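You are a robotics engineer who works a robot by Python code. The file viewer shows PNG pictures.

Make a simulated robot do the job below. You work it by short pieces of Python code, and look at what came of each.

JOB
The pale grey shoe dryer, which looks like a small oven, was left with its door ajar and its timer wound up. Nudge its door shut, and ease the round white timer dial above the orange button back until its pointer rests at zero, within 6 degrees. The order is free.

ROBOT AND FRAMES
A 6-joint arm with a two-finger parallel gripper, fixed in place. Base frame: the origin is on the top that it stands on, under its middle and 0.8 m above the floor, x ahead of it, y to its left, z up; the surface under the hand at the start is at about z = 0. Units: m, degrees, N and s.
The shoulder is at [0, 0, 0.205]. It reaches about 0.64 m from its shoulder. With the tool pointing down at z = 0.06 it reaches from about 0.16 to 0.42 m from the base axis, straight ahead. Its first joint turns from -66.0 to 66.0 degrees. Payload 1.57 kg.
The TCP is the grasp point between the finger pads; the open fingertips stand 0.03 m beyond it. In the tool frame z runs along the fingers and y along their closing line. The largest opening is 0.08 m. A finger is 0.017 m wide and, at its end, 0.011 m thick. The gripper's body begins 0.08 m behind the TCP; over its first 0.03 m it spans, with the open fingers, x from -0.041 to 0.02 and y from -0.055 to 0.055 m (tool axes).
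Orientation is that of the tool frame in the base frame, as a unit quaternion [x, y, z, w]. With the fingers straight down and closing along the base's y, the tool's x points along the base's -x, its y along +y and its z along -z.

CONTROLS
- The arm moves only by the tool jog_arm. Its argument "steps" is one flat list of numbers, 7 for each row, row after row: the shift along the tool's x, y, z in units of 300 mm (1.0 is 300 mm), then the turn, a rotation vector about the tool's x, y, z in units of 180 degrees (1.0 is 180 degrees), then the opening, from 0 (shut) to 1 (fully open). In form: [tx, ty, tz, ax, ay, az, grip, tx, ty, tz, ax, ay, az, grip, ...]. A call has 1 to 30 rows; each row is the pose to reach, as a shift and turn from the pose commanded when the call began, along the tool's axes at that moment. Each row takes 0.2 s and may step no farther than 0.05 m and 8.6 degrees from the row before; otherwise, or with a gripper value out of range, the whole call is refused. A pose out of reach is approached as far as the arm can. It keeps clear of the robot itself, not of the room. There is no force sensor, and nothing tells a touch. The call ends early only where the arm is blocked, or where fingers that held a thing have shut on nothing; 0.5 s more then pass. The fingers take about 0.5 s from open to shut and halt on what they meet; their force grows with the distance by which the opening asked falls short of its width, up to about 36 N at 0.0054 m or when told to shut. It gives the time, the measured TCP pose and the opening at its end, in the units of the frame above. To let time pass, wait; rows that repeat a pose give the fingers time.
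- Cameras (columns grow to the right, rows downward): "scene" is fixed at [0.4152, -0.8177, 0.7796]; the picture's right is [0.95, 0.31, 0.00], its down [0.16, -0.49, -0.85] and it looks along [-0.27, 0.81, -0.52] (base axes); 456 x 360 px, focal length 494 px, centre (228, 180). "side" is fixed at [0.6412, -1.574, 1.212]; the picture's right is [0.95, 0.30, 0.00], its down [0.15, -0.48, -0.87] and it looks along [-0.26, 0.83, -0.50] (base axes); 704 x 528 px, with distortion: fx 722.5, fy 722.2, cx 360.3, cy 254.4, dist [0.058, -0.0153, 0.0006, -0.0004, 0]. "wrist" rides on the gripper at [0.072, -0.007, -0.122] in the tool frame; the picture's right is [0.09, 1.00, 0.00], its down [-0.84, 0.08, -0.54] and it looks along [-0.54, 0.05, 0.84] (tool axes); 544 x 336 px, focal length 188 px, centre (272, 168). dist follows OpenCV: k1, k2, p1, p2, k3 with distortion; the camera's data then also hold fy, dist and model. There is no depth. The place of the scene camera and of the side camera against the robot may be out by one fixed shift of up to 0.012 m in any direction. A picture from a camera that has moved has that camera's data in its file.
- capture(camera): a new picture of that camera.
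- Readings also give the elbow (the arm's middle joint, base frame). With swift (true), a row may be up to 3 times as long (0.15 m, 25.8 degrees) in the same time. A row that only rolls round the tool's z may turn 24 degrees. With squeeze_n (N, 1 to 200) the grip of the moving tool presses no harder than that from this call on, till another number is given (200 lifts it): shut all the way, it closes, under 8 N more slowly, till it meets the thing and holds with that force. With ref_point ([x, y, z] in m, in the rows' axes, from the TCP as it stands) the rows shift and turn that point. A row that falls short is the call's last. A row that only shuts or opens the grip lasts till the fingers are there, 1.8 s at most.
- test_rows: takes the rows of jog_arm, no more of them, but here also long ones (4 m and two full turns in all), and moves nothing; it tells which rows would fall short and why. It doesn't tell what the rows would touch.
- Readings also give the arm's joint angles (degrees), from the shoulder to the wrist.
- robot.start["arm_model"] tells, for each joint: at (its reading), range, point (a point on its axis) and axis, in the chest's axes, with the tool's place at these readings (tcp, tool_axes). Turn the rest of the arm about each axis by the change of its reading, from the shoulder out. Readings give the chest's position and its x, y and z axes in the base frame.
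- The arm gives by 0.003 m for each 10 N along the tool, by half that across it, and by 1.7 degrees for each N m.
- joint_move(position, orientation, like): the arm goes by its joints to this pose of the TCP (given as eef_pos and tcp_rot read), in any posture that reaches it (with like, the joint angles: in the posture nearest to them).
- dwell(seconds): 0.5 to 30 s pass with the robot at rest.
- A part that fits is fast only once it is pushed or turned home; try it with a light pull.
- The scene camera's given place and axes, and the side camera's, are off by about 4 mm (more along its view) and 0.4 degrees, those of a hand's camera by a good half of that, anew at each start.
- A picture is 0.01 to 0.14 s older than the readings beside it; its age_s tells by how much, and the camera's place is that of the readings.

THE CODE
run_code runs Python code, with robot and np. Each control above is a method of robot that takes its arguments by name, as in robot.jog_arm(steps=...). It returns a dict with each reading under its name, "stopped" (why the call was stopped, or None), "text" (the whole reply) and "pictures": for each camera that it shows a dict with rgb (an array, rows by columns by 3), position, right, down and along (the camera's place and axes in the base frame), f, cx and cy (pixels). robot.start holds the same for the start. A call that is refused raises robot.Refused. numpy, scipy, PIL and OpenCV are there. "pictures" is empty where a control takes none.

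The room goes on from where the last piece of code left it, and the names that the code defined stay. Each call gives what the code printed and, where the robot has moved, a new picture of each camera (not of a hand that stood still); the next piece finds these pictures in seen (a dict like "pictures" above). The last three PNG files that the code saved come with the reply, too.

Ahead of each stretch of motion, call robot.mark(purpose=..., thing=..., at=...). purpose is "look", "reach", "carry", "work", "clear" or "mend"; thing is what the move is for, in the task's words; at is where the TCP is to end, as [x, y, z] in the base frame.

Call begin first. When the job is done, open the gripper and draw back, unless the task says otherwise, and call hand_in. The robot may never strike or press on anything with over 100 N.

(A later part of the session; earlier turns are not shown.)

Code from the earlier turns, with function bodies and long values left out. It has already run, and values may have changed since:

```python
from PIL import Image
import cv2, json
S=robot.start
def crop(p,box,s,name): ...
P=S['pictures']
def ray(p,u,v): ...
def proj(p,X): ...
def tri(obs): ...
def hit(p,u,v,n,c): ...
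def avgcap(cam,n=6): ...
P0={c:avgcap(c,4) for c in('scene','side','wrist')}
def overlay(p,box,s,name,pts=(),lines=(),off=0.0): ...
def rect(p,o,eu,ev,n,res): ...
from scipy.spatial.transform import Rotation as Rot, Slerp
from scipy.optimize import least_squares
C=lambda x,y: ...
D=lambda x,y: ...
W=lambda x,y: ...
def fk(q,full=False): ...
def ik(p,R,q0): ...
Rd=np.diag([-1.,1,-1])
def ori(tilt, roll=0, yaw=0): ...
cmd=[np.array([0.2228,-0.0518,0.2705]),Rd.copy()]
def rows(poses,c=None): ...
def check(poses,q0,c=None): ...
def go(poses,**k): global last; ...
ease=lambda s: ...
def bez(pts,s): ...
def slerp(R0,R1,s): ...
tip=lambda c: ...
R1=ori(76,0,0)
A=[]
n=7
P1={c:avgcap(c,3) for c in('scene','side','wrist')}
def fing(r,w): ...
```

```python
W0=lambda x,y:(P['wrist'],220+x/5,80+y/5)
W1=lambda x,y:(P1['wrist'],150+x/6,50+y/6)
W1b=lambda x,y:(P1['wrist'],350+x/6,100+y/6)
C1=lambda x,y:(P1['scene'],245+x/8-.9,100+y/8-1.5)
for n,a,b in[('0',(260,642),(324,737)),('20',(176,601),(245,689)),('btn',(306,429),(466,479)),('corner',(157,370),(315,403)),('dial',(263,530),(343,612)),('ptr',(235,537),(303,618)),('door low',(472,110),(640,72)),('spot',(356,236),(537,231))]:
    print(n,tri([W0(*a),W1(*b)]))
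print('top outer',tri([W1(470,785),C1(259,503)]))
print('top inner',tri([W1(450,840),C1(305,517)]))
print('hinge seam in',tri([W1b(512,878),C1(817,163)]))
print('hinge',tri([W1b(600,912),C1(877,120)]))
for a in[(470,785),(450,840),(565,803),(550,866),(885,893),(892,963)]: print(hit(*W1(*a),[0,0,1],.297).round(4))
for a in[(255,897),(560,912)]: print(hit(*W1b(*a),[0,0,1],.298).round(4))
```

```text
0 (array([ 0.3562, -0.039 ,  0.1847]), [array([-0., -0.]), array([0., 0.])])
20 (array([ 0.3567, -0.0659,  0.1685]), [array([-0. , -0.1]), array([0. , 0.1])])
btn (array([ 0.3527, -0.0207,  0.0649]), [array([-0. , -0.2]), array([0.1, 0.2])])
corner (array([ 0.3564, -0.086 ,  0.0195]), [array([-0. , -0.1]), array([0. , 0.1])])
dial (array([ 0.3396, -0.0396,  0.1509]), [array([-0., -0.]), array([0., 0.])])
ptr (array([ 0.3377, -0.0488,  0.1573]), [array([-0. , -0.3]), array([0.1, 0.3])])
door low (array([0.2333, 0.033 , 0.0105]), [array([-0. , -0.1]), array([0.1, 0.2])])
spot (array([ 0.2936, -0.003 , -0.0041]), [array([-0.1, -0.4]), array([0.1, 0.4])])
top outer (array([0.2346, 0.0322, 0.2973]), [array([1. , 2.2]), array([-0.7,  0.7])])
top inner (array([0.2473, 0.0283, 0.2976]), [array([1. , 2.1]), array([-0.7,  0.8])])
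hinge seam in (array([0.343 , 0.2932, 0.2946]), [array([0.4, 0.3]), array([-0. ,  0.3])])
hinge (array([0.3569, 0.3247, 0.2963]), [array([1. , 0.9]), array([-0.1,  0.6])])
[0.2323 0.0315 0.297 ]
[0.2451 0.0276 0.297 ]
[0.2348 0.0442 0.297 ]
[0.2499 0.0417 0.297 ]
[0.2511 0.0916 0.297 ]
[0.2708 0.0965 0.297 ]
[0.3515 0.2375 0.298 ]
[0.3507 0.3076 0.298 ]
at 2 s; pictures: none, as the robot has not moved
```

```python
R1=ori(62,0,0)
A=[];n=13
for i in range(1,n+1):
    s=ease(i/n);R=slerp(cmd[1],R1,s)
    A.append((bez([tip(cmd),[0.278,0.042,0.264],[0.339,0.041,0.264]],s)-R[:,2]*.03,R,0))
q=check(A,last['joint angles'])
robot.mark(purpose='work',thing='shoe dryer door',at=A[-1][0].round(4).tolist())
go(A)
P2={c:avgcap(c,3) for c in('scene','side','wrist')}
overlay(P2['scene'],(280,100,400,340),5,'s.png',lines=fing(last,0),off=np.array([1,1.5]));
crop(P2['wrist'],(100,30,544,260),3,'w.png')
```

```text
[0.222 0.065 0.264] 0.0 step 0.002 0.2 [-35.  -9.   0.  87.  -8.  90.  34.] 0.0
[0.227 0.063 0.264] 0.0 step 0.006 0.7 [-34.  -9.   0.  87.  -8.  89.  33.] 0.0
[0.236 0.06  0.264] 0.0 step 0.008 1.0 [-32.  -8.   0.  87.  -8.  88.  32.] 0.0
[0.246 0.056 0.264] 0.0 step 0.011 1.3 [-30.  -7.   0.  87.  -9.  86.  30.] 0.0
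[0.259 0.053 0.264] 0.0 step 0.012 1.5 [-28.  -6.   0.  86.  -9.  83.  28.] 0.0
[0.272 0.049 0.264] 0.0 step 0.013 1.6 [-27.  -5.   0.  86.  -9.  81.  27.] 0.0
[0.286 0.046 0.264] 0.0 step 0.013 1.6 [-25.  -3.   0.  85.  -9.  79.  25.] 0.0
[0.299 0.044 0.264] 0.0 step 0.013 1.6 [-23.  -2.   0.  84.  -9.  76.  24.] 0.0
[0.312 0.043 0.264] 0.0 step 0.012 1.5 [-22.  -0.   0.  83. -10.  74.  23.] 0.0
[0.323 0.042 0.264] 0.0 step 0.01 1.3 [-21.   1.   0.  83. -10.  72.  22.] 0.0
[0.331 0.041 0.264] 0.0 step 0.008 1.0 [-21.   2.   0.  82. -10.  71.  22.] 0.0
[0.337 0.041 0.264] 0.0 step 0.005 0.7 [-21.   3.   0.  82. -10.  70.  22.] 0.0
[0.339 0.041 0.264] 0.0 step 0.002 0.2 [-20.   3.   0.  81. -10.  69.  22.] 0.0
clock: 4.8
eef_pos: [0.3215, 0.0418, 0.2895]
tcp_rot: [0.0, 0.972, -0.001, 0.234]
width: 0.0
joint angles: [-20.8, 2.7, 0.0, 81.5, -10.0, 70.4, 22.0]
elbow: [0.0326, 0.0094, 0.4318]
joints allow a turn about the tool's z of: [150.0, -190.0]
chest position: [0.0004, 0.0002, 0.2058]
chest axes: [[1.0, 0.0, 0.0001], [0.0, 1.0, 0.0], [-0.0001, 0.0, 1.0]]
cmd [0.3249 0.041  0.2905] rot err [-0.11  0.93 -0.03]
at 5 s; pictures: scene, wrist, side, s.png, w.png
```

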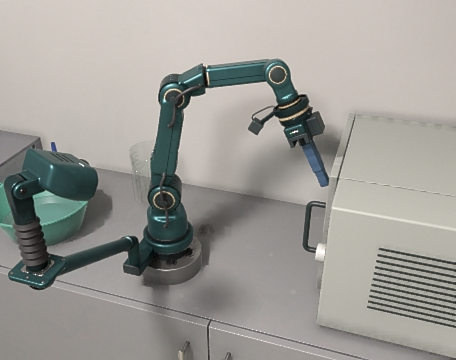

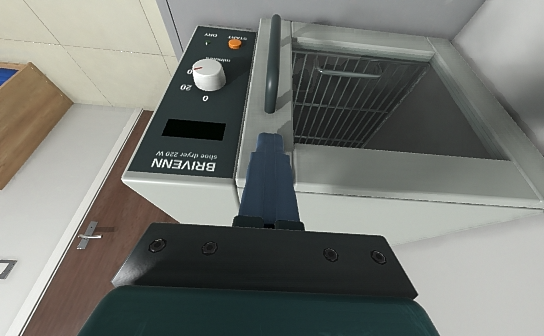

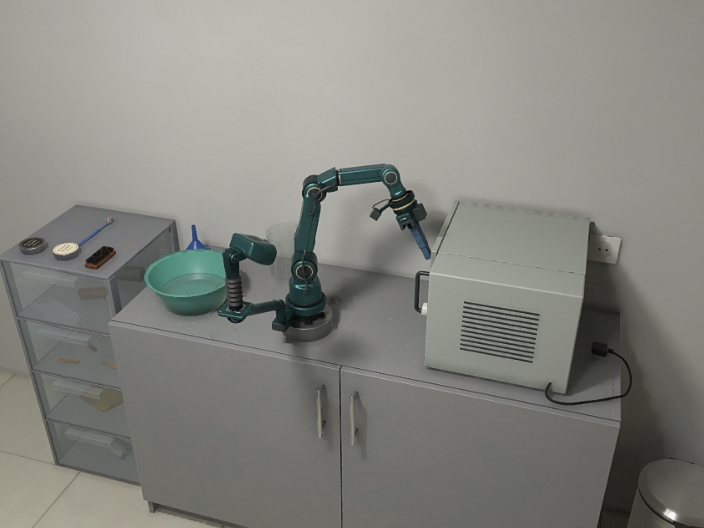

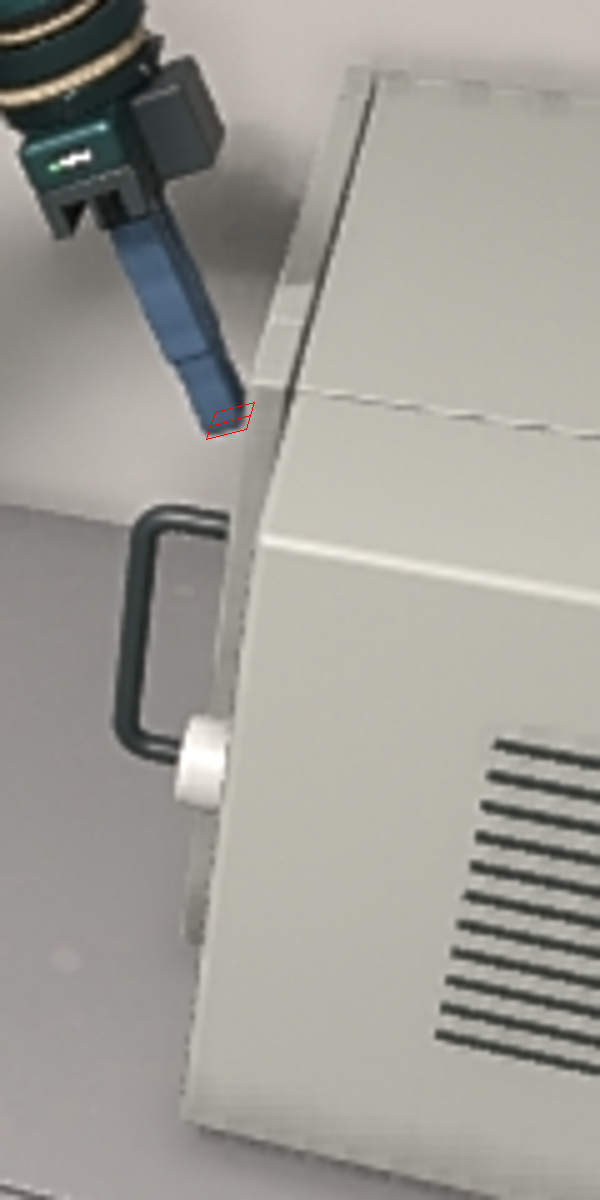

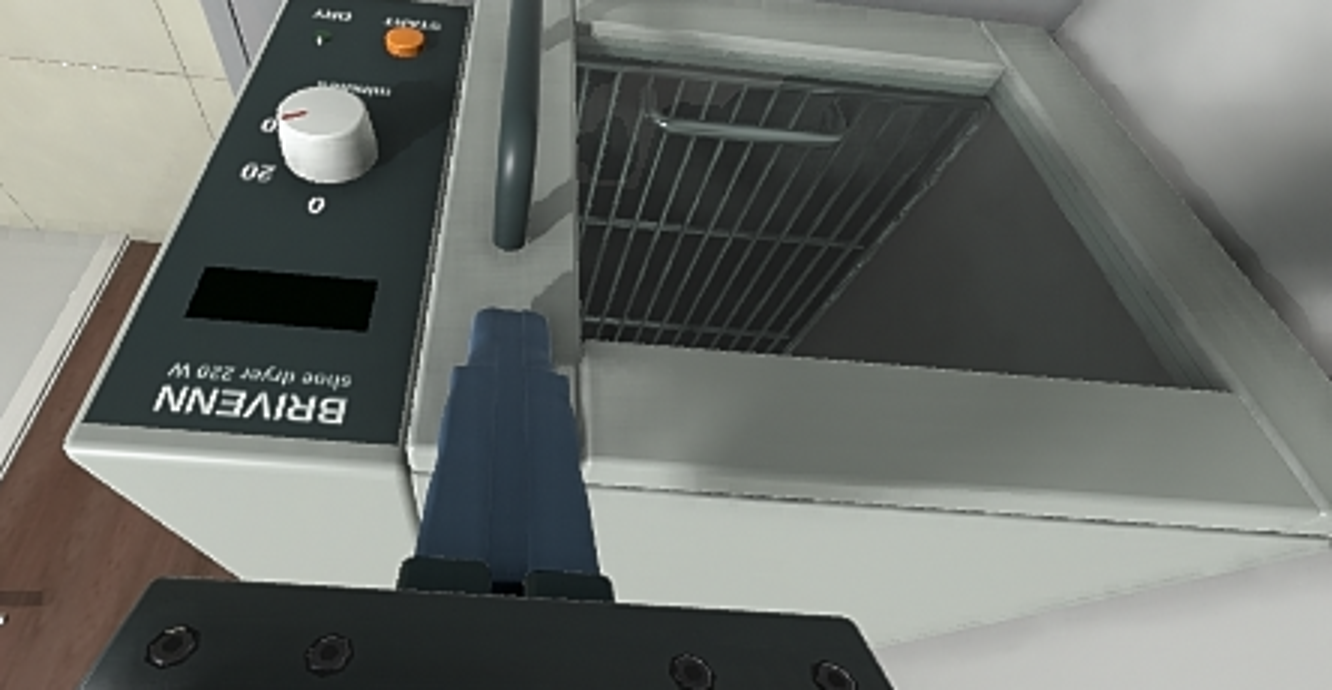

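```python
def rect2(p,o,eu,ev,nu,nv,res,off=(0,0)):
    U,V=np.meshgrid((np.arange(nu)-nu/2+.5)*res[0],(np.arange(nv)-nv/2+.5)*res[1]); X=np.array(o)+U[...,None]*np.array(eu)+V[...,None]*np.array(ev)
    d=X-p['position']; z=d@p['along']
    mu=(p['cx']+p['f']*(d@p['right'])/z-.5+off[0]).astype(np.float32); mv=(p['cy']+p['f']*(d@p['down'])/z-.5+off[1]).astype(np.float32)
    return cv2.remap(p['rgb'],mu,mv,cv2.INTER_CUBIC)
a=rect2(P2['scene'],[.355,.12,.298],[1,0,0],[0,-1,0],400,1000,(.0002,.00046),(1,1.5))
a0=rect2(P1['scene'],[.355,.12,.298],[1,0,0],[0,-1,0],400,1000,(.0002,.00046),(1,1.5))
b=rect2(P2['wrist'],[.355,.12,.298],[1,0,0],[0,-1,0],400,1000,(.0002,.00046))
im=np.hstack([a0,a,b]).copy()
for k in range(3): im[::8,200+400*k]=[255,0,0]
Image.fromarray(im).save('a.png')
crop(P2['wrist'],(150,20,290,200),6,'w.png')
```

```text
at 5 s; pictures: a.png, w.png
```

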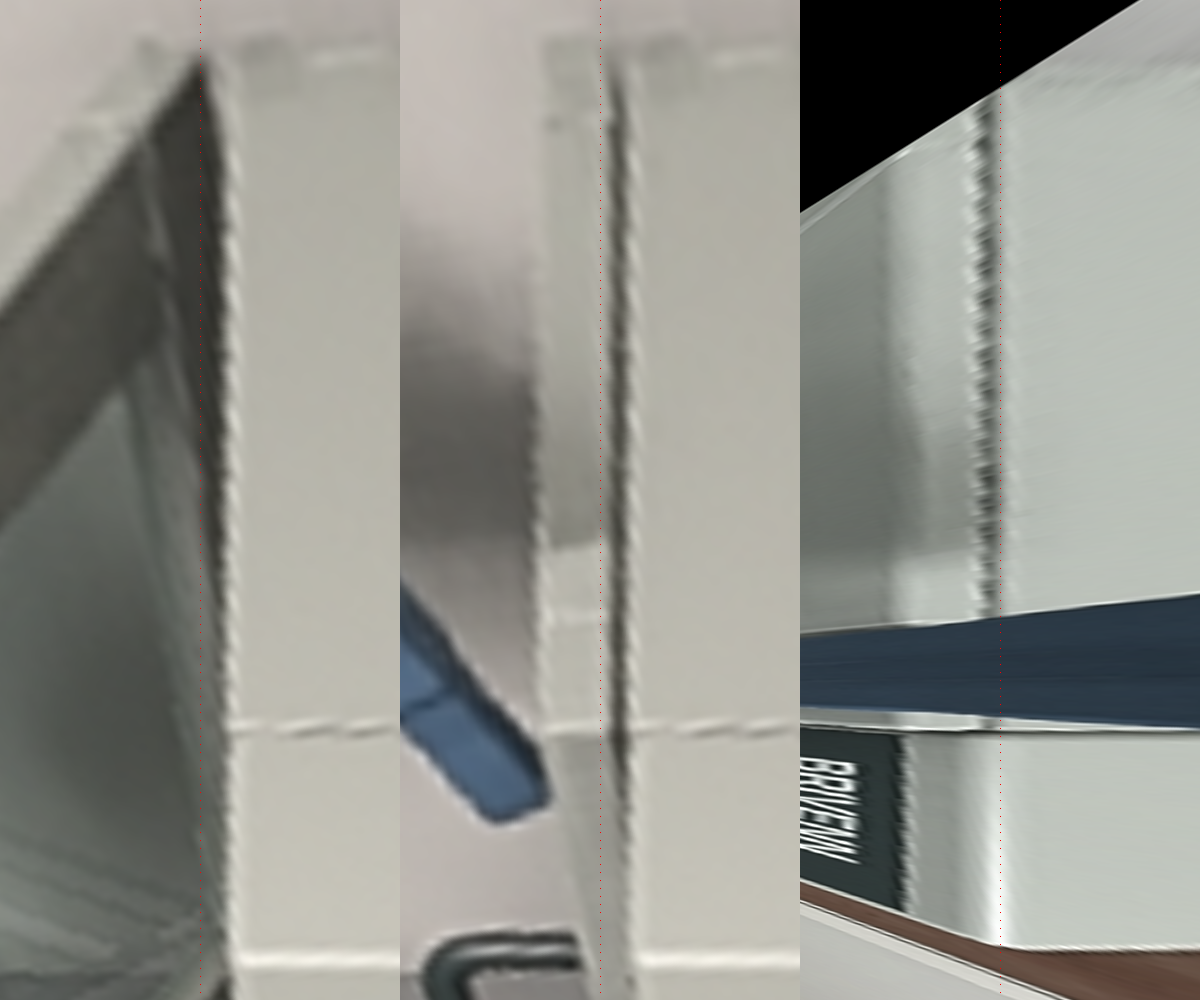

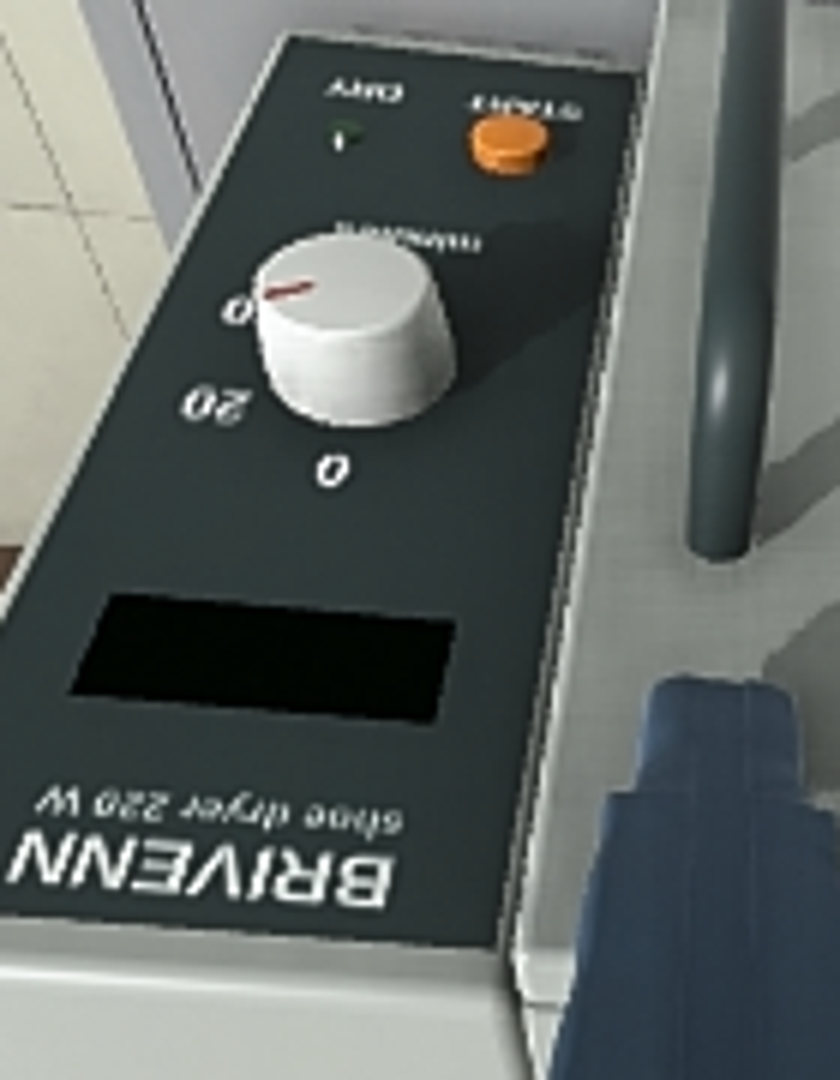

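```python
W2=lambda x,y:(P2['wrist'],150+x/6,20+y/6)
for n,a,b,c in[('0',(260,642),(324,737),(332,470)),('20',(176,601),(245,689),(216,405)),('btn',(306,429),(466,479),(509,137)),('corner',(157,370),(315,403),(288,36)),('dial',(263,530),(343,612),(345,281)),('ptr',(235,537),(303,618),(288,291))]:
    print(n,tri([W0(*a),W1(*b),W2(*c)]))
for b,c in[((163,835),(112,595)),((405,852),(456,621)),((133,912),(70,693)),((386,928),(436,724))]: print(tri([W1(*b),W2(*c)]))
ims=[]
for p in(P0,P1,P2):
    r=rect(p['wrist'],[0.338,-0.0395,0.152],[0,-1,0],[0,0,-1],400,.00015).copy()
    cv2.circle(r,(200,200),int(.0175/.00015),(0,255,0),1);cv2.line(r,(200,200),(int(200+150*np.sin(np.radians(62))),int(200-150*np.cos(np.radians(62)))),(0,0,255),1);ims.append(r)
Image.fromarray(np.hstack(ims)).save('a.png')
DC=np.array([0.338,-0.039,0.152])
Rg=ori(24,88)
A=[];n=16
for i in range(1,n+1):
    u=i/n;s=.5*ease(u)+.5*u;R=slerp(cmd[1],Rg,s)
    A.append((bez([tip(cmd),[0.295,0.035,0.275],[0.30,-0.06,0.24],[0.322,-0.054,0.153]],ease(u))-R[:,2]*.03,R,np.clip((i-6)/6,0,1)*.7))
q=check(A,last['joint angles'])
print(robot.test_rows(steps=rows(A))['text'])
```

```text
0 (array([ 0.3568, -0.0391,  0.1844]), [array([-0.1,  0.1]), array([0.1, 0.1]), array([-0. , -0.3])])
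20 (array([ 0.3572, -0.066 ,  0.1682]), [array([-0.1, -0. ]), array([0.1, 0.2]), array([ 0. , -0.3])])
btn (array([ 0.3528, -0.0207,  0.0647]), [array([-0.1, -0.2]), array([0.1, 0.3]), array([-0., -0.])])
corner (array([ 0.3563, -0.086 ,  0.0199]), [array([-0.1, -0.1]), array([-0. ,  0.1]), array([ 0.2, -0.1])])
dial (array([ 0.3391, -0.0396,  0.1513]), [array([ 0. , -0.1]), array([-0.1, -0. ]), array([0.1, 0.2])])
ptr (array([ 0.3378, -0.0489,  0.1574]), [array([-0.1, -0.2]), array([0. , 0.3]), array([ 0.2, -0.2])])
(array([ 0.3633, -0.0739,  0.2166]), [array([-0.1,  0. ]), array([ 0.2, -0. ])])
(array([ 0.3574, -0.0088,  0.2208]), [array([ 0.1, -0. ]), array([-0., -0.])])
(array([ 0.3586, -0.0704,  0.2435]), [array([-0.3,  0.2]), array([ 0.5, -0.2])])
(array([ 0.3634, -0.0101,  0.2402]), [array([ 0.1, -0. ]), array([-0.1, -0. ])])
[0.338 0.041 0.264] 0.0 step 0.002 3.5 [-19.   1.   0.  84.  -7.  67.  22.] 0.0
[0.334 0.04  0.265] 0.0 step 0.005 4.4 [-16.  -2.   0.  87.  -4.  64.  21.] 0.0
[0.328 0.037 0.266] 0.0 step 0.008 5.3 [-13.  -6.   0.  92.   1.  60.  19.] 0.0
[0.322 0.032 0.266] 0.0 step 0.01 6.0 [-7. -9.  0. 96.  9. 57. 16.] 0.0
[0.316 0.025 0.264] 0.0 step 0.012 6.5 [ -0. -12.   0. 101.  19.  54.   8.] 0.0
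[0.311 0.015 0.26 ] 0.0 step 0.014 6.9 [ 10. -14.   0. 105.  31.  54.  -3.] 0.0
[0.307 0.002 0.254] 0.12 step 0.017 7.2 [ 22. -13.   0. 109.  45.  56. -16.] 0.0
[ 0.306 -0.011  0.245] 0.23 step 0.019 7.3 [ 33. -11.   0. 113.  58.  60. -28.] 0.0
[ 0.306 -0.024  0.234] 0.35 step 0.02 7.3 [ 42.  -6.   0. 117.  67.  65. -40.] 0.0
[ 0.307 -0.035  0.22 ] 0.47 step 0.02 7.2 [ 49.   1.   0. 120.  75.  69. -50.] 0.0
[ 0.31  -0.044  0.205] 0.58 step 0.02 6.9 [ 54.   9.   0. 123.  81.  72. -59.] 0.0
[ 0.313 -0.05   0.19 ] 0.7 step 0.019 6.5 [ 56.  18.   0. 126.  86.  76. -67.] 0.0
[ 0.316 -0.053  0.176] 0.7 step 0.017 6.0 [ 58.  26.   0. 127.  90.  79. -74.] 0.0
[ 0.319 -0.054  0.164] 0.7 step 0.014 5.3 [ 59.  34.   0. 128.  93.  83. -79.] 0.0
[ 0.321 -0.054  0.156] 0.7 step 0.01 4.4 [ 59.  41.   0. 128.  96.  86. -83.] 0.0
[ 0.322 -0.054  0.153] 0.7 step 0.004 3.5 [ 59.  45.   0. 129.  97.  88. -85.] 0.0
every row is in reach
at 5 s; pictures: scene, wrist, side, a.png
```

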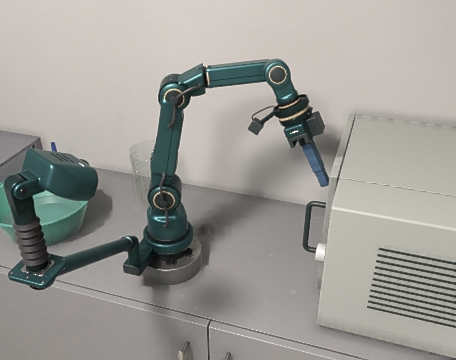

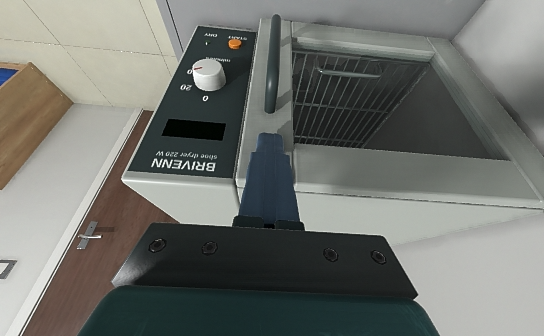

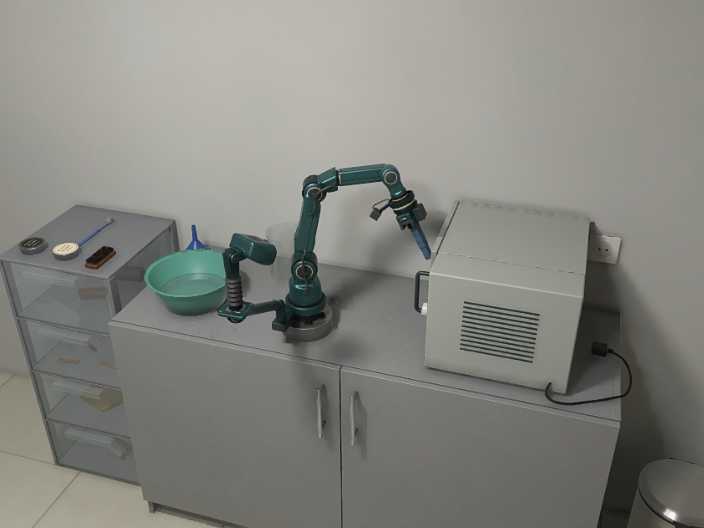

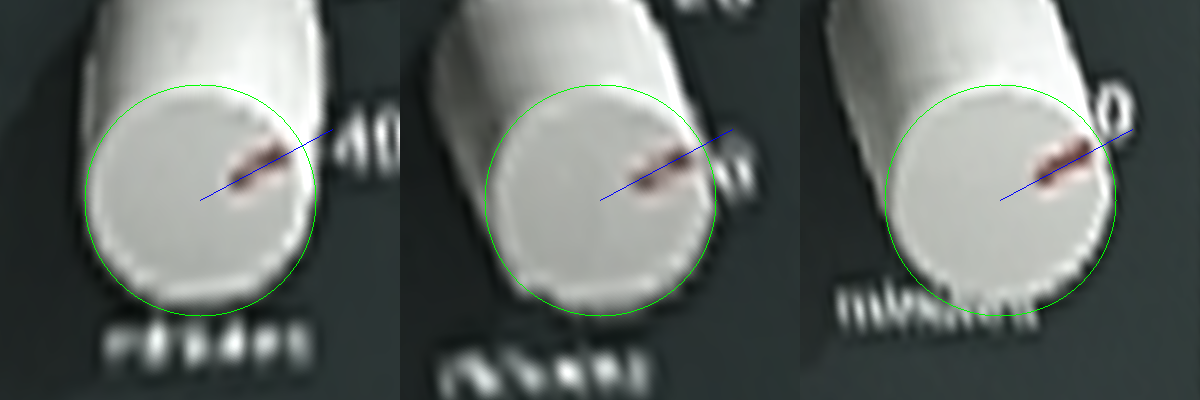

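```python
crop(P2['scene'],(0,130,160,300),6,'s.png');crop(P2['side'],(205,220,315,340),8,'d.png')
q=np.array(last['joint angles'])
for p,R,g in A:
    q,e=ik(p,R,q);pts=fk(q,True)[2];print(pts[3].round(3),pts[4].round(3),pts[5].round(3),(p+R@[.072,-.007,-.122]).round(3))
```

```text
[0.026 0.009 0.431] [0.082 0.028 0.46 ] [0.219 0.031 0.477] [0.201 0.031 0.362]
[0.015 0.004 0.432] [0.072 0.021 0.461] [0.209 0.018 0.474] [0.194 0.027 0.358]
[0.001 0.    0.433] [0.06  0.013 0.461] [0.197 0.003 0.469] [0.185 0.021 0.354]
[-0.013 -0.002  0.433] [0.047 0.006 0.459] [ 0.183 -0.016  0.46 ] [0.176 0.013 0.347]
[-0.025  0.     0.432] [ 0.036 -0.     0.457] [ 0.168 -0.038  0.448] [0.166 0.002 0.338]
[-0.031  0.005  0.431] [ 0.03  -0.005  0.453] [ 0.154 -0.062  0.43 ] [ 0.158 -0.01   0.326]
[-0.028  0.011  0.431] [ 0.032 -0.013  0.449] [ 0.14  -0.086  0.408] [ 0.151 -0.023  0.31 ]
[-0.016  0.01   0.432] [ 0.039 -0.025  0.442] [ 0.129 -0.109  0.382] [ 0.146 -0.036  0.292]
[ 0.    -0.     0.433] [ 0.049 -0.045  0.433] [ 0.12  -0.13   0.351] [ 0.143 -0.047  0.271]
[ 0.018 -0.02   0.431] [ 0.06  -0.07   0.419] [ 0.113 -0.146  0.317] [ 0.143 -0.056  0.249]
[ 0.035 -0.047  0.425] [ 0.071 -0.097  0.401] [ 0.108 -0.157  0.283] [ 0.144 -0.061  0.225]
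[ 0.051 -0.076  0.414] [ 0.082 -0.123  0.378] [ 0.104 -0.162  0.249] [ 0.146 -0.063  0.202]
[ 0.065 -0.103  0.398] [ 0.091 -0.145  0.353] [ 0.103 -0.163  0.217] [ 0.148 -0.062  0.182]
[ 0.077 -0.126  0.379] [ 0.099 -0.161  0.327] [ 0.101 -0.161  0.19 ] [ 0.151 -0.058  0.164]
[ 0.086 -0.141  0.362] [ 0.104 -0.171  0.306] [ 0.1   -0.157  0.169] [ 0.153 -0.054  0.152]
[ 0.091 -0.15   0.35 ] [ 0.107 -0.176  0.292] [ 0.099 -0.153  0.156] [ 0.154 -0.05   0.146]
at 5 s; pictures: s.png, d.png
```

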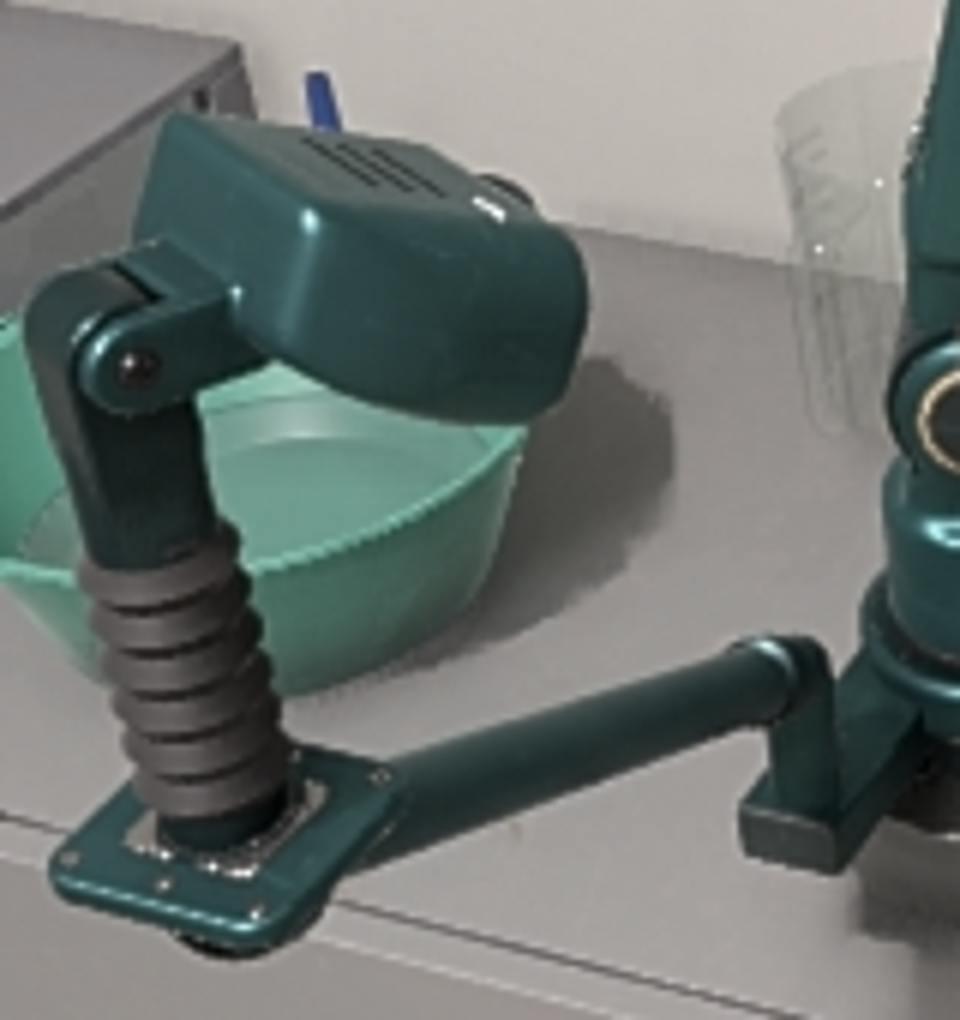

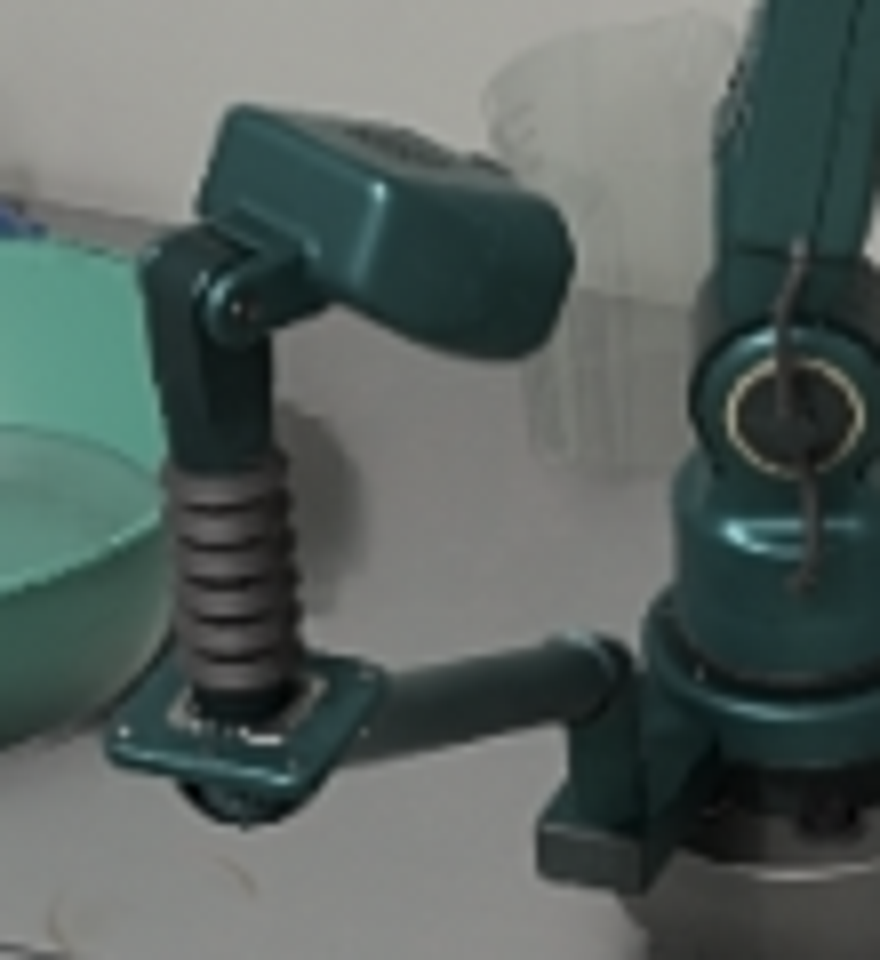

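```python
for a,b in[((132,366),(243,306)),((586,285),(574,255)),((545,410),(545,345)),((312,215),(378,190)),((256,912),(290,772)),((500,178),(485,160))]:
    print(tri([(P2['scene'],a[0]/6-1,130+a[1]/6-1.5),(P2['side'],205+b[0]/8+4,220+b[1]/8-1.5)]))
```

```text
(array([ 0.0124, -0.4099,  0.4548]), [array([-0.1, -0.4]), array([0.1, 0.3])])
(array([ 0.0748, -0.3401,  0.4444]), [array([0.1, 0.8]), array([-0. , -0.5])])
(array([ 0.0751, -0.3624,  0.4273]), [array([-0.1, -0.3]), array([0.1, 0.2])])
(array([ 0.0371, -0.3771,  0.4765]), [array([0., 0.]), array([0., 0.])])
(array([ 0.0197, -0.4222,  0.318 ]), [array([-0.1, -0.1]), array([0.1, 0.1])])
(array([ 0.0391, -0.3159,  0.4537]), [array([0., 0.]), array([0., 0.])])
at 5 s; pictures: none, as the robot has not moved
```

```python
Rg=ori(24,86)
A=[];n=15
for i in range(1,n+1):
    u=i/n;s=.5*ease(u)+.5*u;R=slerp(cmd[1],Rg,s)
    A.append((bez([tip(cmd),[0.295,0.035,0.275],[0.30,-0.06,0.24],[0.322,-0.050,0.153]],.8*ease(u)+.2*u)-R[:,2]*.03,R,np.clip((i-6)/6,0,1)*.7))
robot.mark(purpose='reach',thing='white timer dial',at=A[-1][0].round(4).tolist())
go(A)
P3={c:avgcap(c,3) for c in('scene','side','wrist')}
overlay(P3['scene'],(260,180,360,300),8,'s.png',lines=fing(last,last['width']),off=np.array([1,1.5]));
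overlay(P3['wrist'],(200,70,340,190),8,'w.png',lines=fing(last,last['width']),pts=[DC]);
```

```text
clock: 8.4
eef_pos: [0.2943, -0.0624, 0.1538]
tcp_rot: [0.37, 0.614, 0.572, 0.399]
width: 0.0557
joint angles: [58.0, 43.2, 0.0, 129.8, 97.7, 87.4, -87.0]
elbow: [0.0913, -0.1456, 0.3541]
joints allow a turn about the tool's z of: [260.0, -80.0]
chest position: [0.0004, 0.0002, 0.2058]
chest axes: [[1.0, 0.0, 0.0], [0.0, 1.0, 0.0], [0.0, 0.0, 1.0]]
cmd [ 0.2946 -0.0622  0.1539] rot err [-0.13 -0.11  0.09]
at 8 s; pictures: scene, wrist, side, s.png, w.png
```

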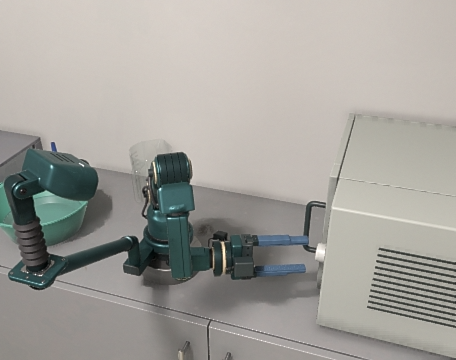

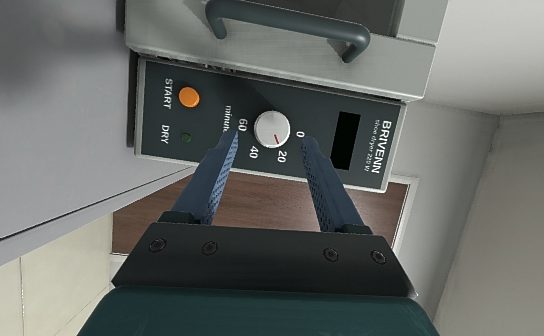

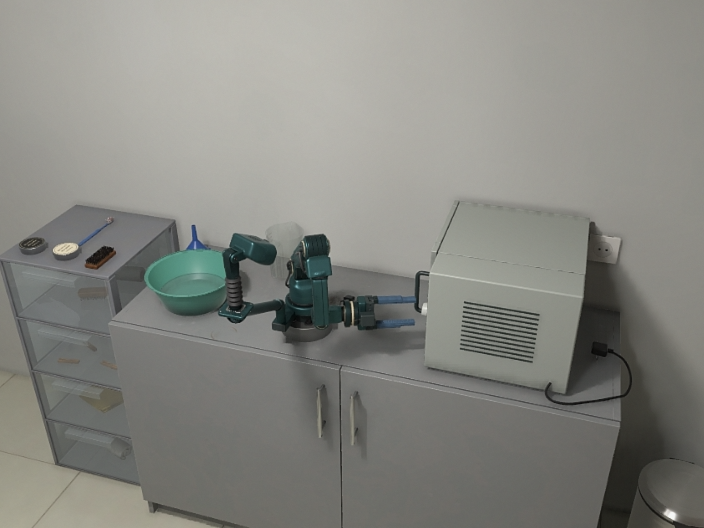

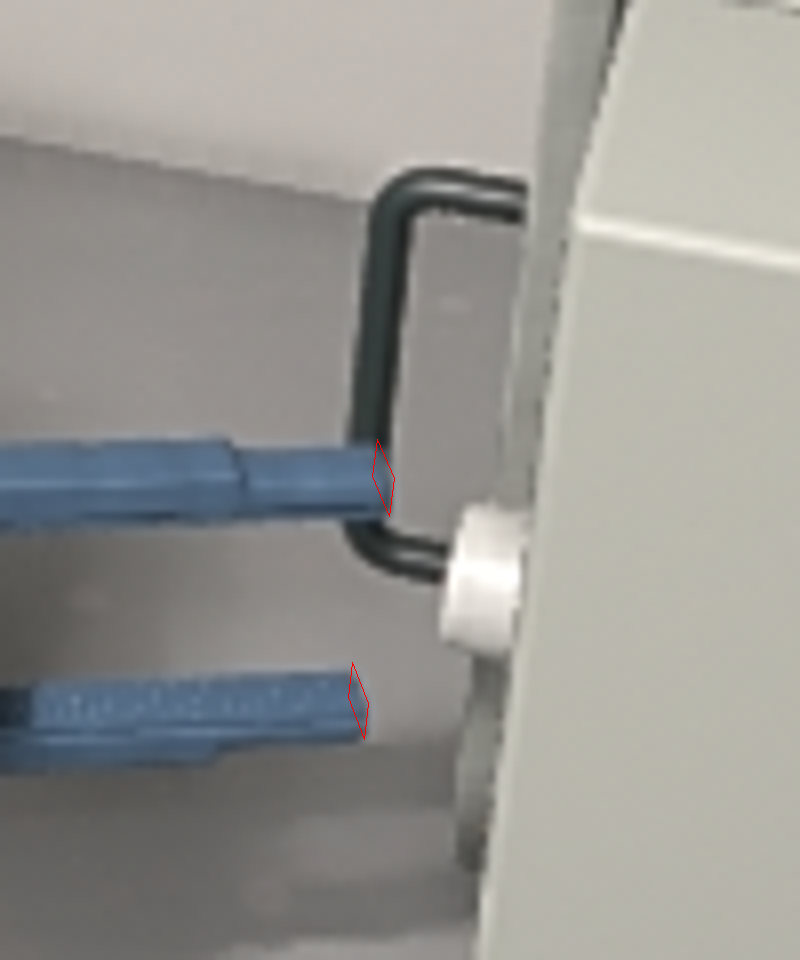

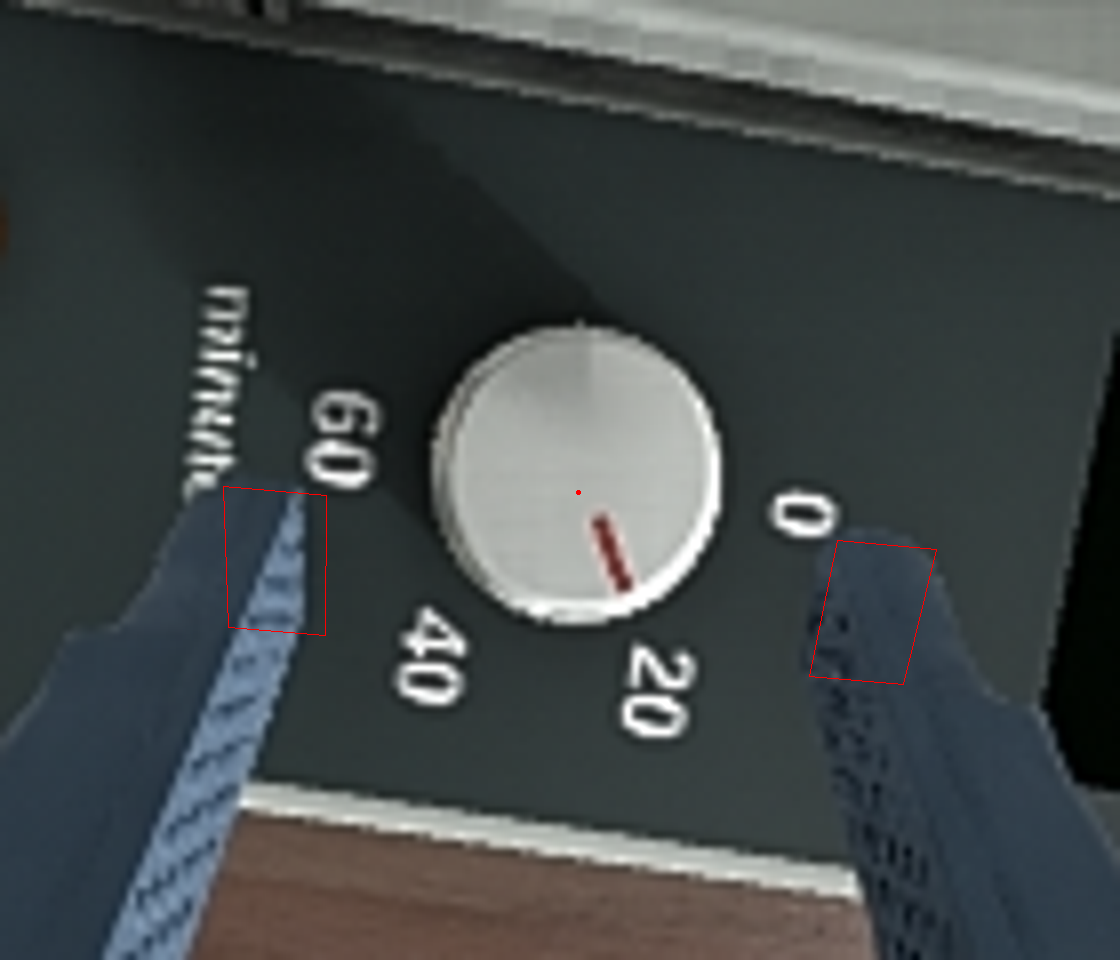

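```python
W3=lambda x,y:(P3['wrist'],200+x/8,70+y/8)
F={'0':[W0(260,642),W1(324,737),W2(332,470),W3(805,515)],'20':[W0(176,601),W1(245,689),W2(216,405),W3(659,692)],
'dial':[W0(263,530),W1(343,612),W2(345,281),W3(584,472)],'ptr':[W0(235,537),W1(303,618),W2(288,291),W3(612,553)],
'corner':[W0(157,370),W1(315,403),W2(288,36),(P3['wrist'],140.5,155)],'btn':[W0(306,429),W1(466,479),W2(509,137),(P3['wrist'],188.3,97.5)]}
R3=Rot.from_quat(last['tcp_rot']).as_matrix();tp3=np.array(last['eef_pos'])+R3[:,2]*.03
def adj(p,x):
    M=np.array([p['right'],p['down'],p['along']]).T;M2=M@Rot.from_rotvec(x[3:6]).as_matrix()
    q=dict(p);q['position']=p['position']+M@x[:3];q['right'],q['down'],q['along']=M2.T;return q
def res(x):
    r=list(x[:3]/.002)+list(x[3:6]/np.radians(.25))
    for i,(k,obs) in enumerate(F.items()):
        for p,u,v in obs: r+=list((proj(adj(p,x),x[6+3*i:9+3*i])-[u,v])/.4)
    r+=list((proj(adj(P3['wrist'],x),tp3)-proj(P3['wrist'],tp3)-[-1.7,-1.2])/.3)
    return np.array(r)
x0=np.r_[np.zeros(6),np.concatenate([tri(o)[0] for o in F.values()])]
sol=least_squares(res,x0,x_scale=.001);XC=sol.x[:6]
print(XC[:3].round(4),np.degrees(XC[3:]).round(2),np.abs(sol.fun).max());print(dict(zip(F,sol.x[6:].reshape(-1,3).round(4))))
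fc=sol.x[12:15]
r=rect(adj(P3['wrist'],XC),fc,[0,-1,0],[0,0,-1],800,.00012).copy()
cv2.circle(r,(400,400),int(.0175/.00012),(0,255,0),1);cv2.line(r,(400,400),(int(400+350*np.sin(np.radians(62))),int(400-350*np.cos(np.radians(62)))),(0,0,255),1);cv2.line(r,(400,0),(400,800),(255,0,0),1)
Image.fromarray(r).save('a.png')
```

```text
[0.0017 0.0006 0.0003] [-0.17 -0.04 -0.01] 1.1636253015633002
{'0': array([ 0.358 , -0.0374,  0.1852]), '20': array([ 0.3579, -0.0641,  0.1696]), 'dial': array([ 0.3387, -0.0375,  0.154 ]), 'ptr': array([ 0.3383, -0.0469,  0.1591]), 'corner': array([ 0.3588, -0.0855,  0.0189]), 'btn': array([ 0.3545, -0.0193,  0.0652])}
at 8 s; pictures: a.png
```

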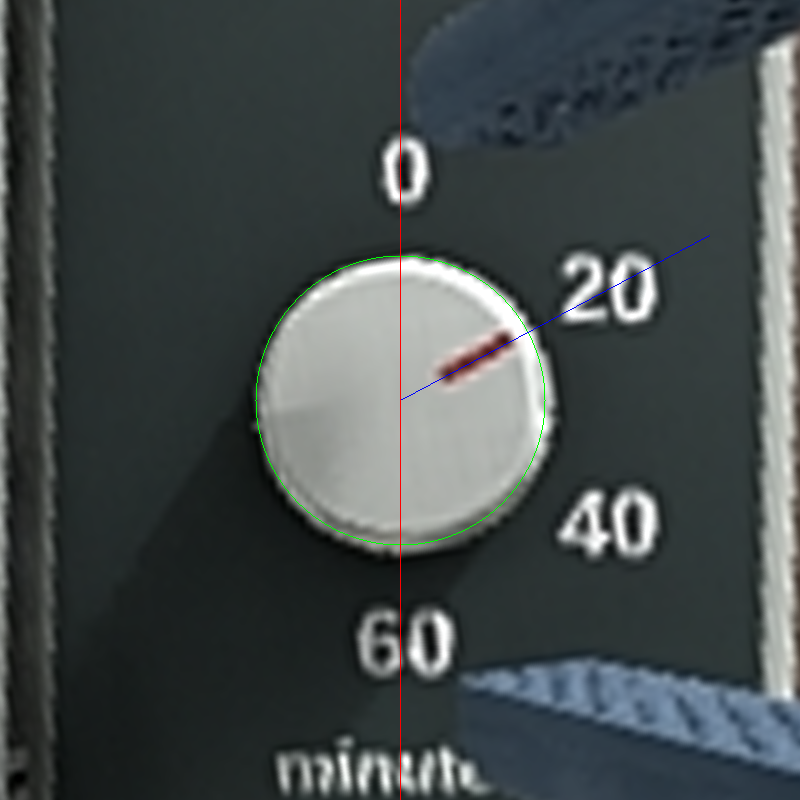

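```python
G=np.array([0.347,-0.0374,0.1538])
tg=G+Rg[:,2]*0.005
t0=tip(cmd);n=4
A=[(t0+(tg-t0)*ease(i/n)-Rg[:,2]*.03,Rg,0.7-0.1*i/n) for i in range(1,n+1)]
A.append((A[-1][0],Rg,0))
robot.mark(purpose='reach',thing='white timer dial',at=A[-1][0].round(4).tolist())
go(A,squeeze_n=20)
def pointer(name='a.png'):
    p=adj(avgcap('wrist',3),XC)
    r=rect(p,fc,[0,-1,0],[0,0,-1],800,.00012).copy();f=r.astype(float)
    yy,xx=np.mgrid[:800,:800];rr=np.hypot(xx-399.5,yy-399.5)
    w=np.clip(f[...,0]-(f[...,1]+f[...,2])/2-20,0,None)*(rr<170)
    c=np.array([(w*xx).sum(),(w*yy).sum()])/w.sum()
    cov=np.cov(np.array([xx.ravel(),yy.ravel()]),aweights=w.ravel());v=np.linalg.eigh(cov)[1][:,1];v*=np.sign(v@(c-400))
    m=((f.min(2)>120)|(w>0))&(rr<180);m=cv2.morphologyEx(m.astype(np.uint8),cv2.MORPH_CLOSE,np.ones((25,25)))
    cc=np.array([xx[m>0].mean(),yy[m>0].mean()]);d=c-cc
    print('centre px',cc.round(1),'angle by centroid',np.degrees(np.arctan2(d[0],-d[1])).round(1),'by axis',np.degrees(np.arctan2(v[0],-v[1])).round(1))
    cv2.circle(r,(400,400),int(.0175/.00012),(0,255,0),1);cv2.line(r,(400,0),(400,800),(0,0,255),1);Image.fromarray(r).save(name)
pointer()
overlay(avgcap('scene',3),(270,200,350,290),8,'s.png');
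```

```text
clock: 10.5
eef_pos: [0.3248, -0.046, 0.1557]
tcp_rot: [0.37, 0.614, 0.572, 0.398]
width: 0.0361
joint angles: [49.4, 43.1, 0.0, 128.3, 106.0, 86.0, -85.5]
elbow: [0.1128, -0.1318, 0.356]
joints allow a turn about the tool's z of: [250.0, -80.0]
chest position: [0.0004, 0.0002, 0.2058]
chest axes: [[1.0, 0.0, 0.0], [0.0, 1.0, 0.0], [0.0, 0.0, 1.0]]
cmd [ 0.3242 -0.0475  0.1545] rot err [-0.09 -0.04  0.15]
centre px [444.7 410.7] angle by centroid 28.5 by axis 60.3
at 11 s; pictures: scene, wrist, side, a.png, s.png
```

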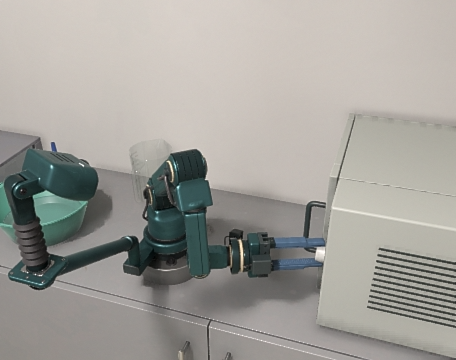

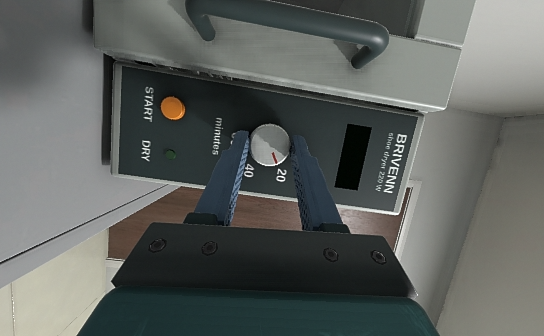

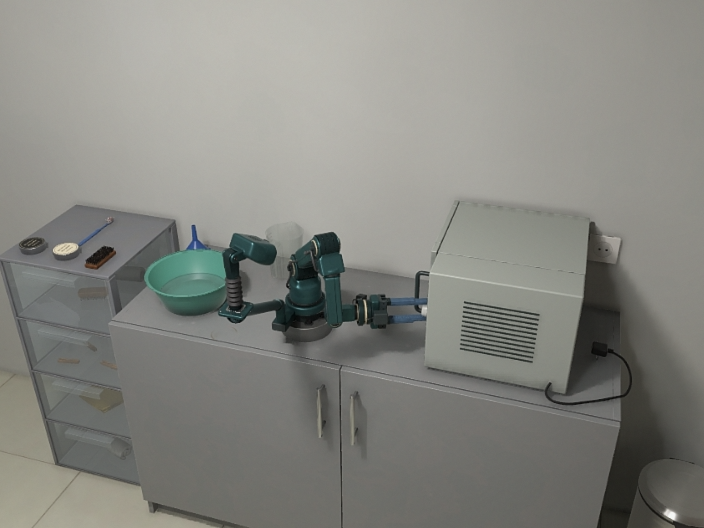

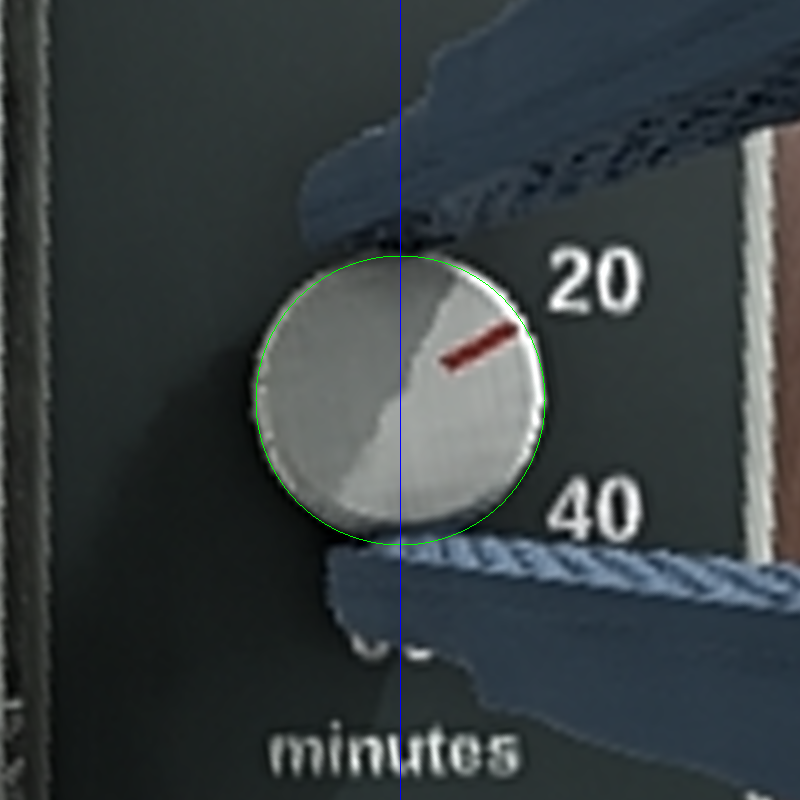

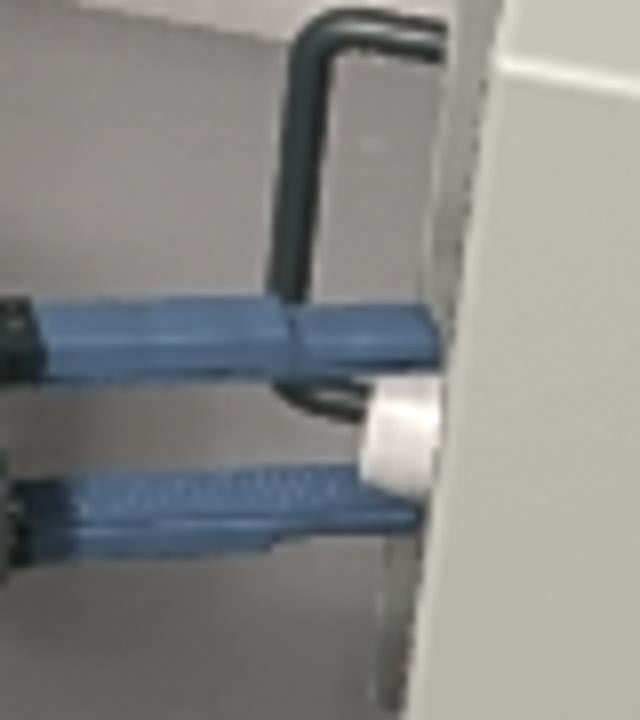

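```python
AXP=np.array([0.347,-0.0373,0.1543])
def turn(deg,n):
    out=[]
    for i in range(1,n+1):
        r=Rot.from_rotvec(np.radians(deg*ease(i/n))*np.array([1,0.003,0])).as_matrix()
        out.append((AXP+r@(cmd[0]-AXP),r@cmd[1],0))
    return out
A=turn(-60.5,14)
check(A,last['joint angles'])
tr=robot.test_rows(steps=rows(A))['text'];print(tr)
if 'every row' in tr:
    robot.mark(purpose='work',thing='white timer dial',at=A[-1][0].round(4).tolist())
    go(A);pointer()
```

```text
[ 0.352 -0.035  0.154] 0.0 step 0.0 0.9 [ 50.  43.   0. 128. 106.  86. -86.] 0.0
[ 0.352 -0.035  0.154] 0.0 step 0.0 2.5 [ 50.  42.   0. 129. 106.  84. -87.] 0.0
[ 0.352 -0.035  0.153] 0.0 step 0.001 3.8 [ 49.  40.   0. 129. 106.  82. -90.] 0.0
[ 0.352 -0.036  0.153] 0.0 step 0.001 4.9 [ 49.  37.   0. 130. 106.  80. -92.] 0.0
[ 0.352 -0.036  0.153] 0.0 step 0.001 5.6 [ 48.  34.   0. 131. 106.  77. -95.] 0.0
[ 0.352 -0.036  0.153] 0.0 step 0.001 6.2 [ 48.  31.   0. 132. 107.  74. -99.] 0.0
[ 0.352 -0.036  0.153] 0.0 step 0.001 6.4 [  47.   27.    0.  134.  108.   70. -103.] 0.0
[ 0.352 -0.036  0.153] 0.0 step 0.001 6.4 [  45.   24.    0.  135.  109.   67. -108.] 0.0
[ 0.352 -0.036  0.153] 0.0 step 0.001 6.2 [  44.   21.    0.  136.  111.   63. -112.] 0.0
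[ 0.352 -0.036  0.152] 0.0 step 0.001 5.6 [  43.   18.    0.  137.  112.   60. -117.] 0.0
[ 0.352 -0.037  0.152] 0.0 step 0.001 4.9 [  41.   16.    0.  139.  114.   57. -121.] 0.0
[ 0.352 -0.037  0.152] 0.0 step 0.001 3.8 [  40.   15.    0.  139.  116.   55. -124.] 0.0
[ 0.352 -0.037  0.152] 0.0 step 0.0 2.5 [  39.   14.    0.  140.  117.   54. -127.] 0.0
[ 0.352 -0.037  0.152] 0.0 step 0.0 0.9 [  39.   14.    0.  140.  118.   54. -128.] 0.0
every row is in reach
clock: 13.7
eef_pos: [0.3237, -0.0415, 0.1639]
tcp_rot: [0.118, 0.819, 0.187, 0.529]
width: 0.0361
joint angles: [38.8, 13.3, 0.0, 139.9, 117.2, 53.2, -126.8]
elbow: [0.0585, -0.0437, 0.4209]
joints allow a turn about the tool's z of: [300.0, -40.0]
chest position: [0.0004, 0.0002, 0.2058]
chest axes: [[1.0, 0.0, 0.0], [0.0, 1.0, 0.0], [0.0, 0.0, 1.0]]
cmd [ 0.3241 -0.0422  0.1633] rot err [0.05 0.35 0.3 ]
centre px [404.4 402.7] angle by centroid -1.9 by axis -0.6
at 14 s; pictures: scene, wrist, side, a.png
```

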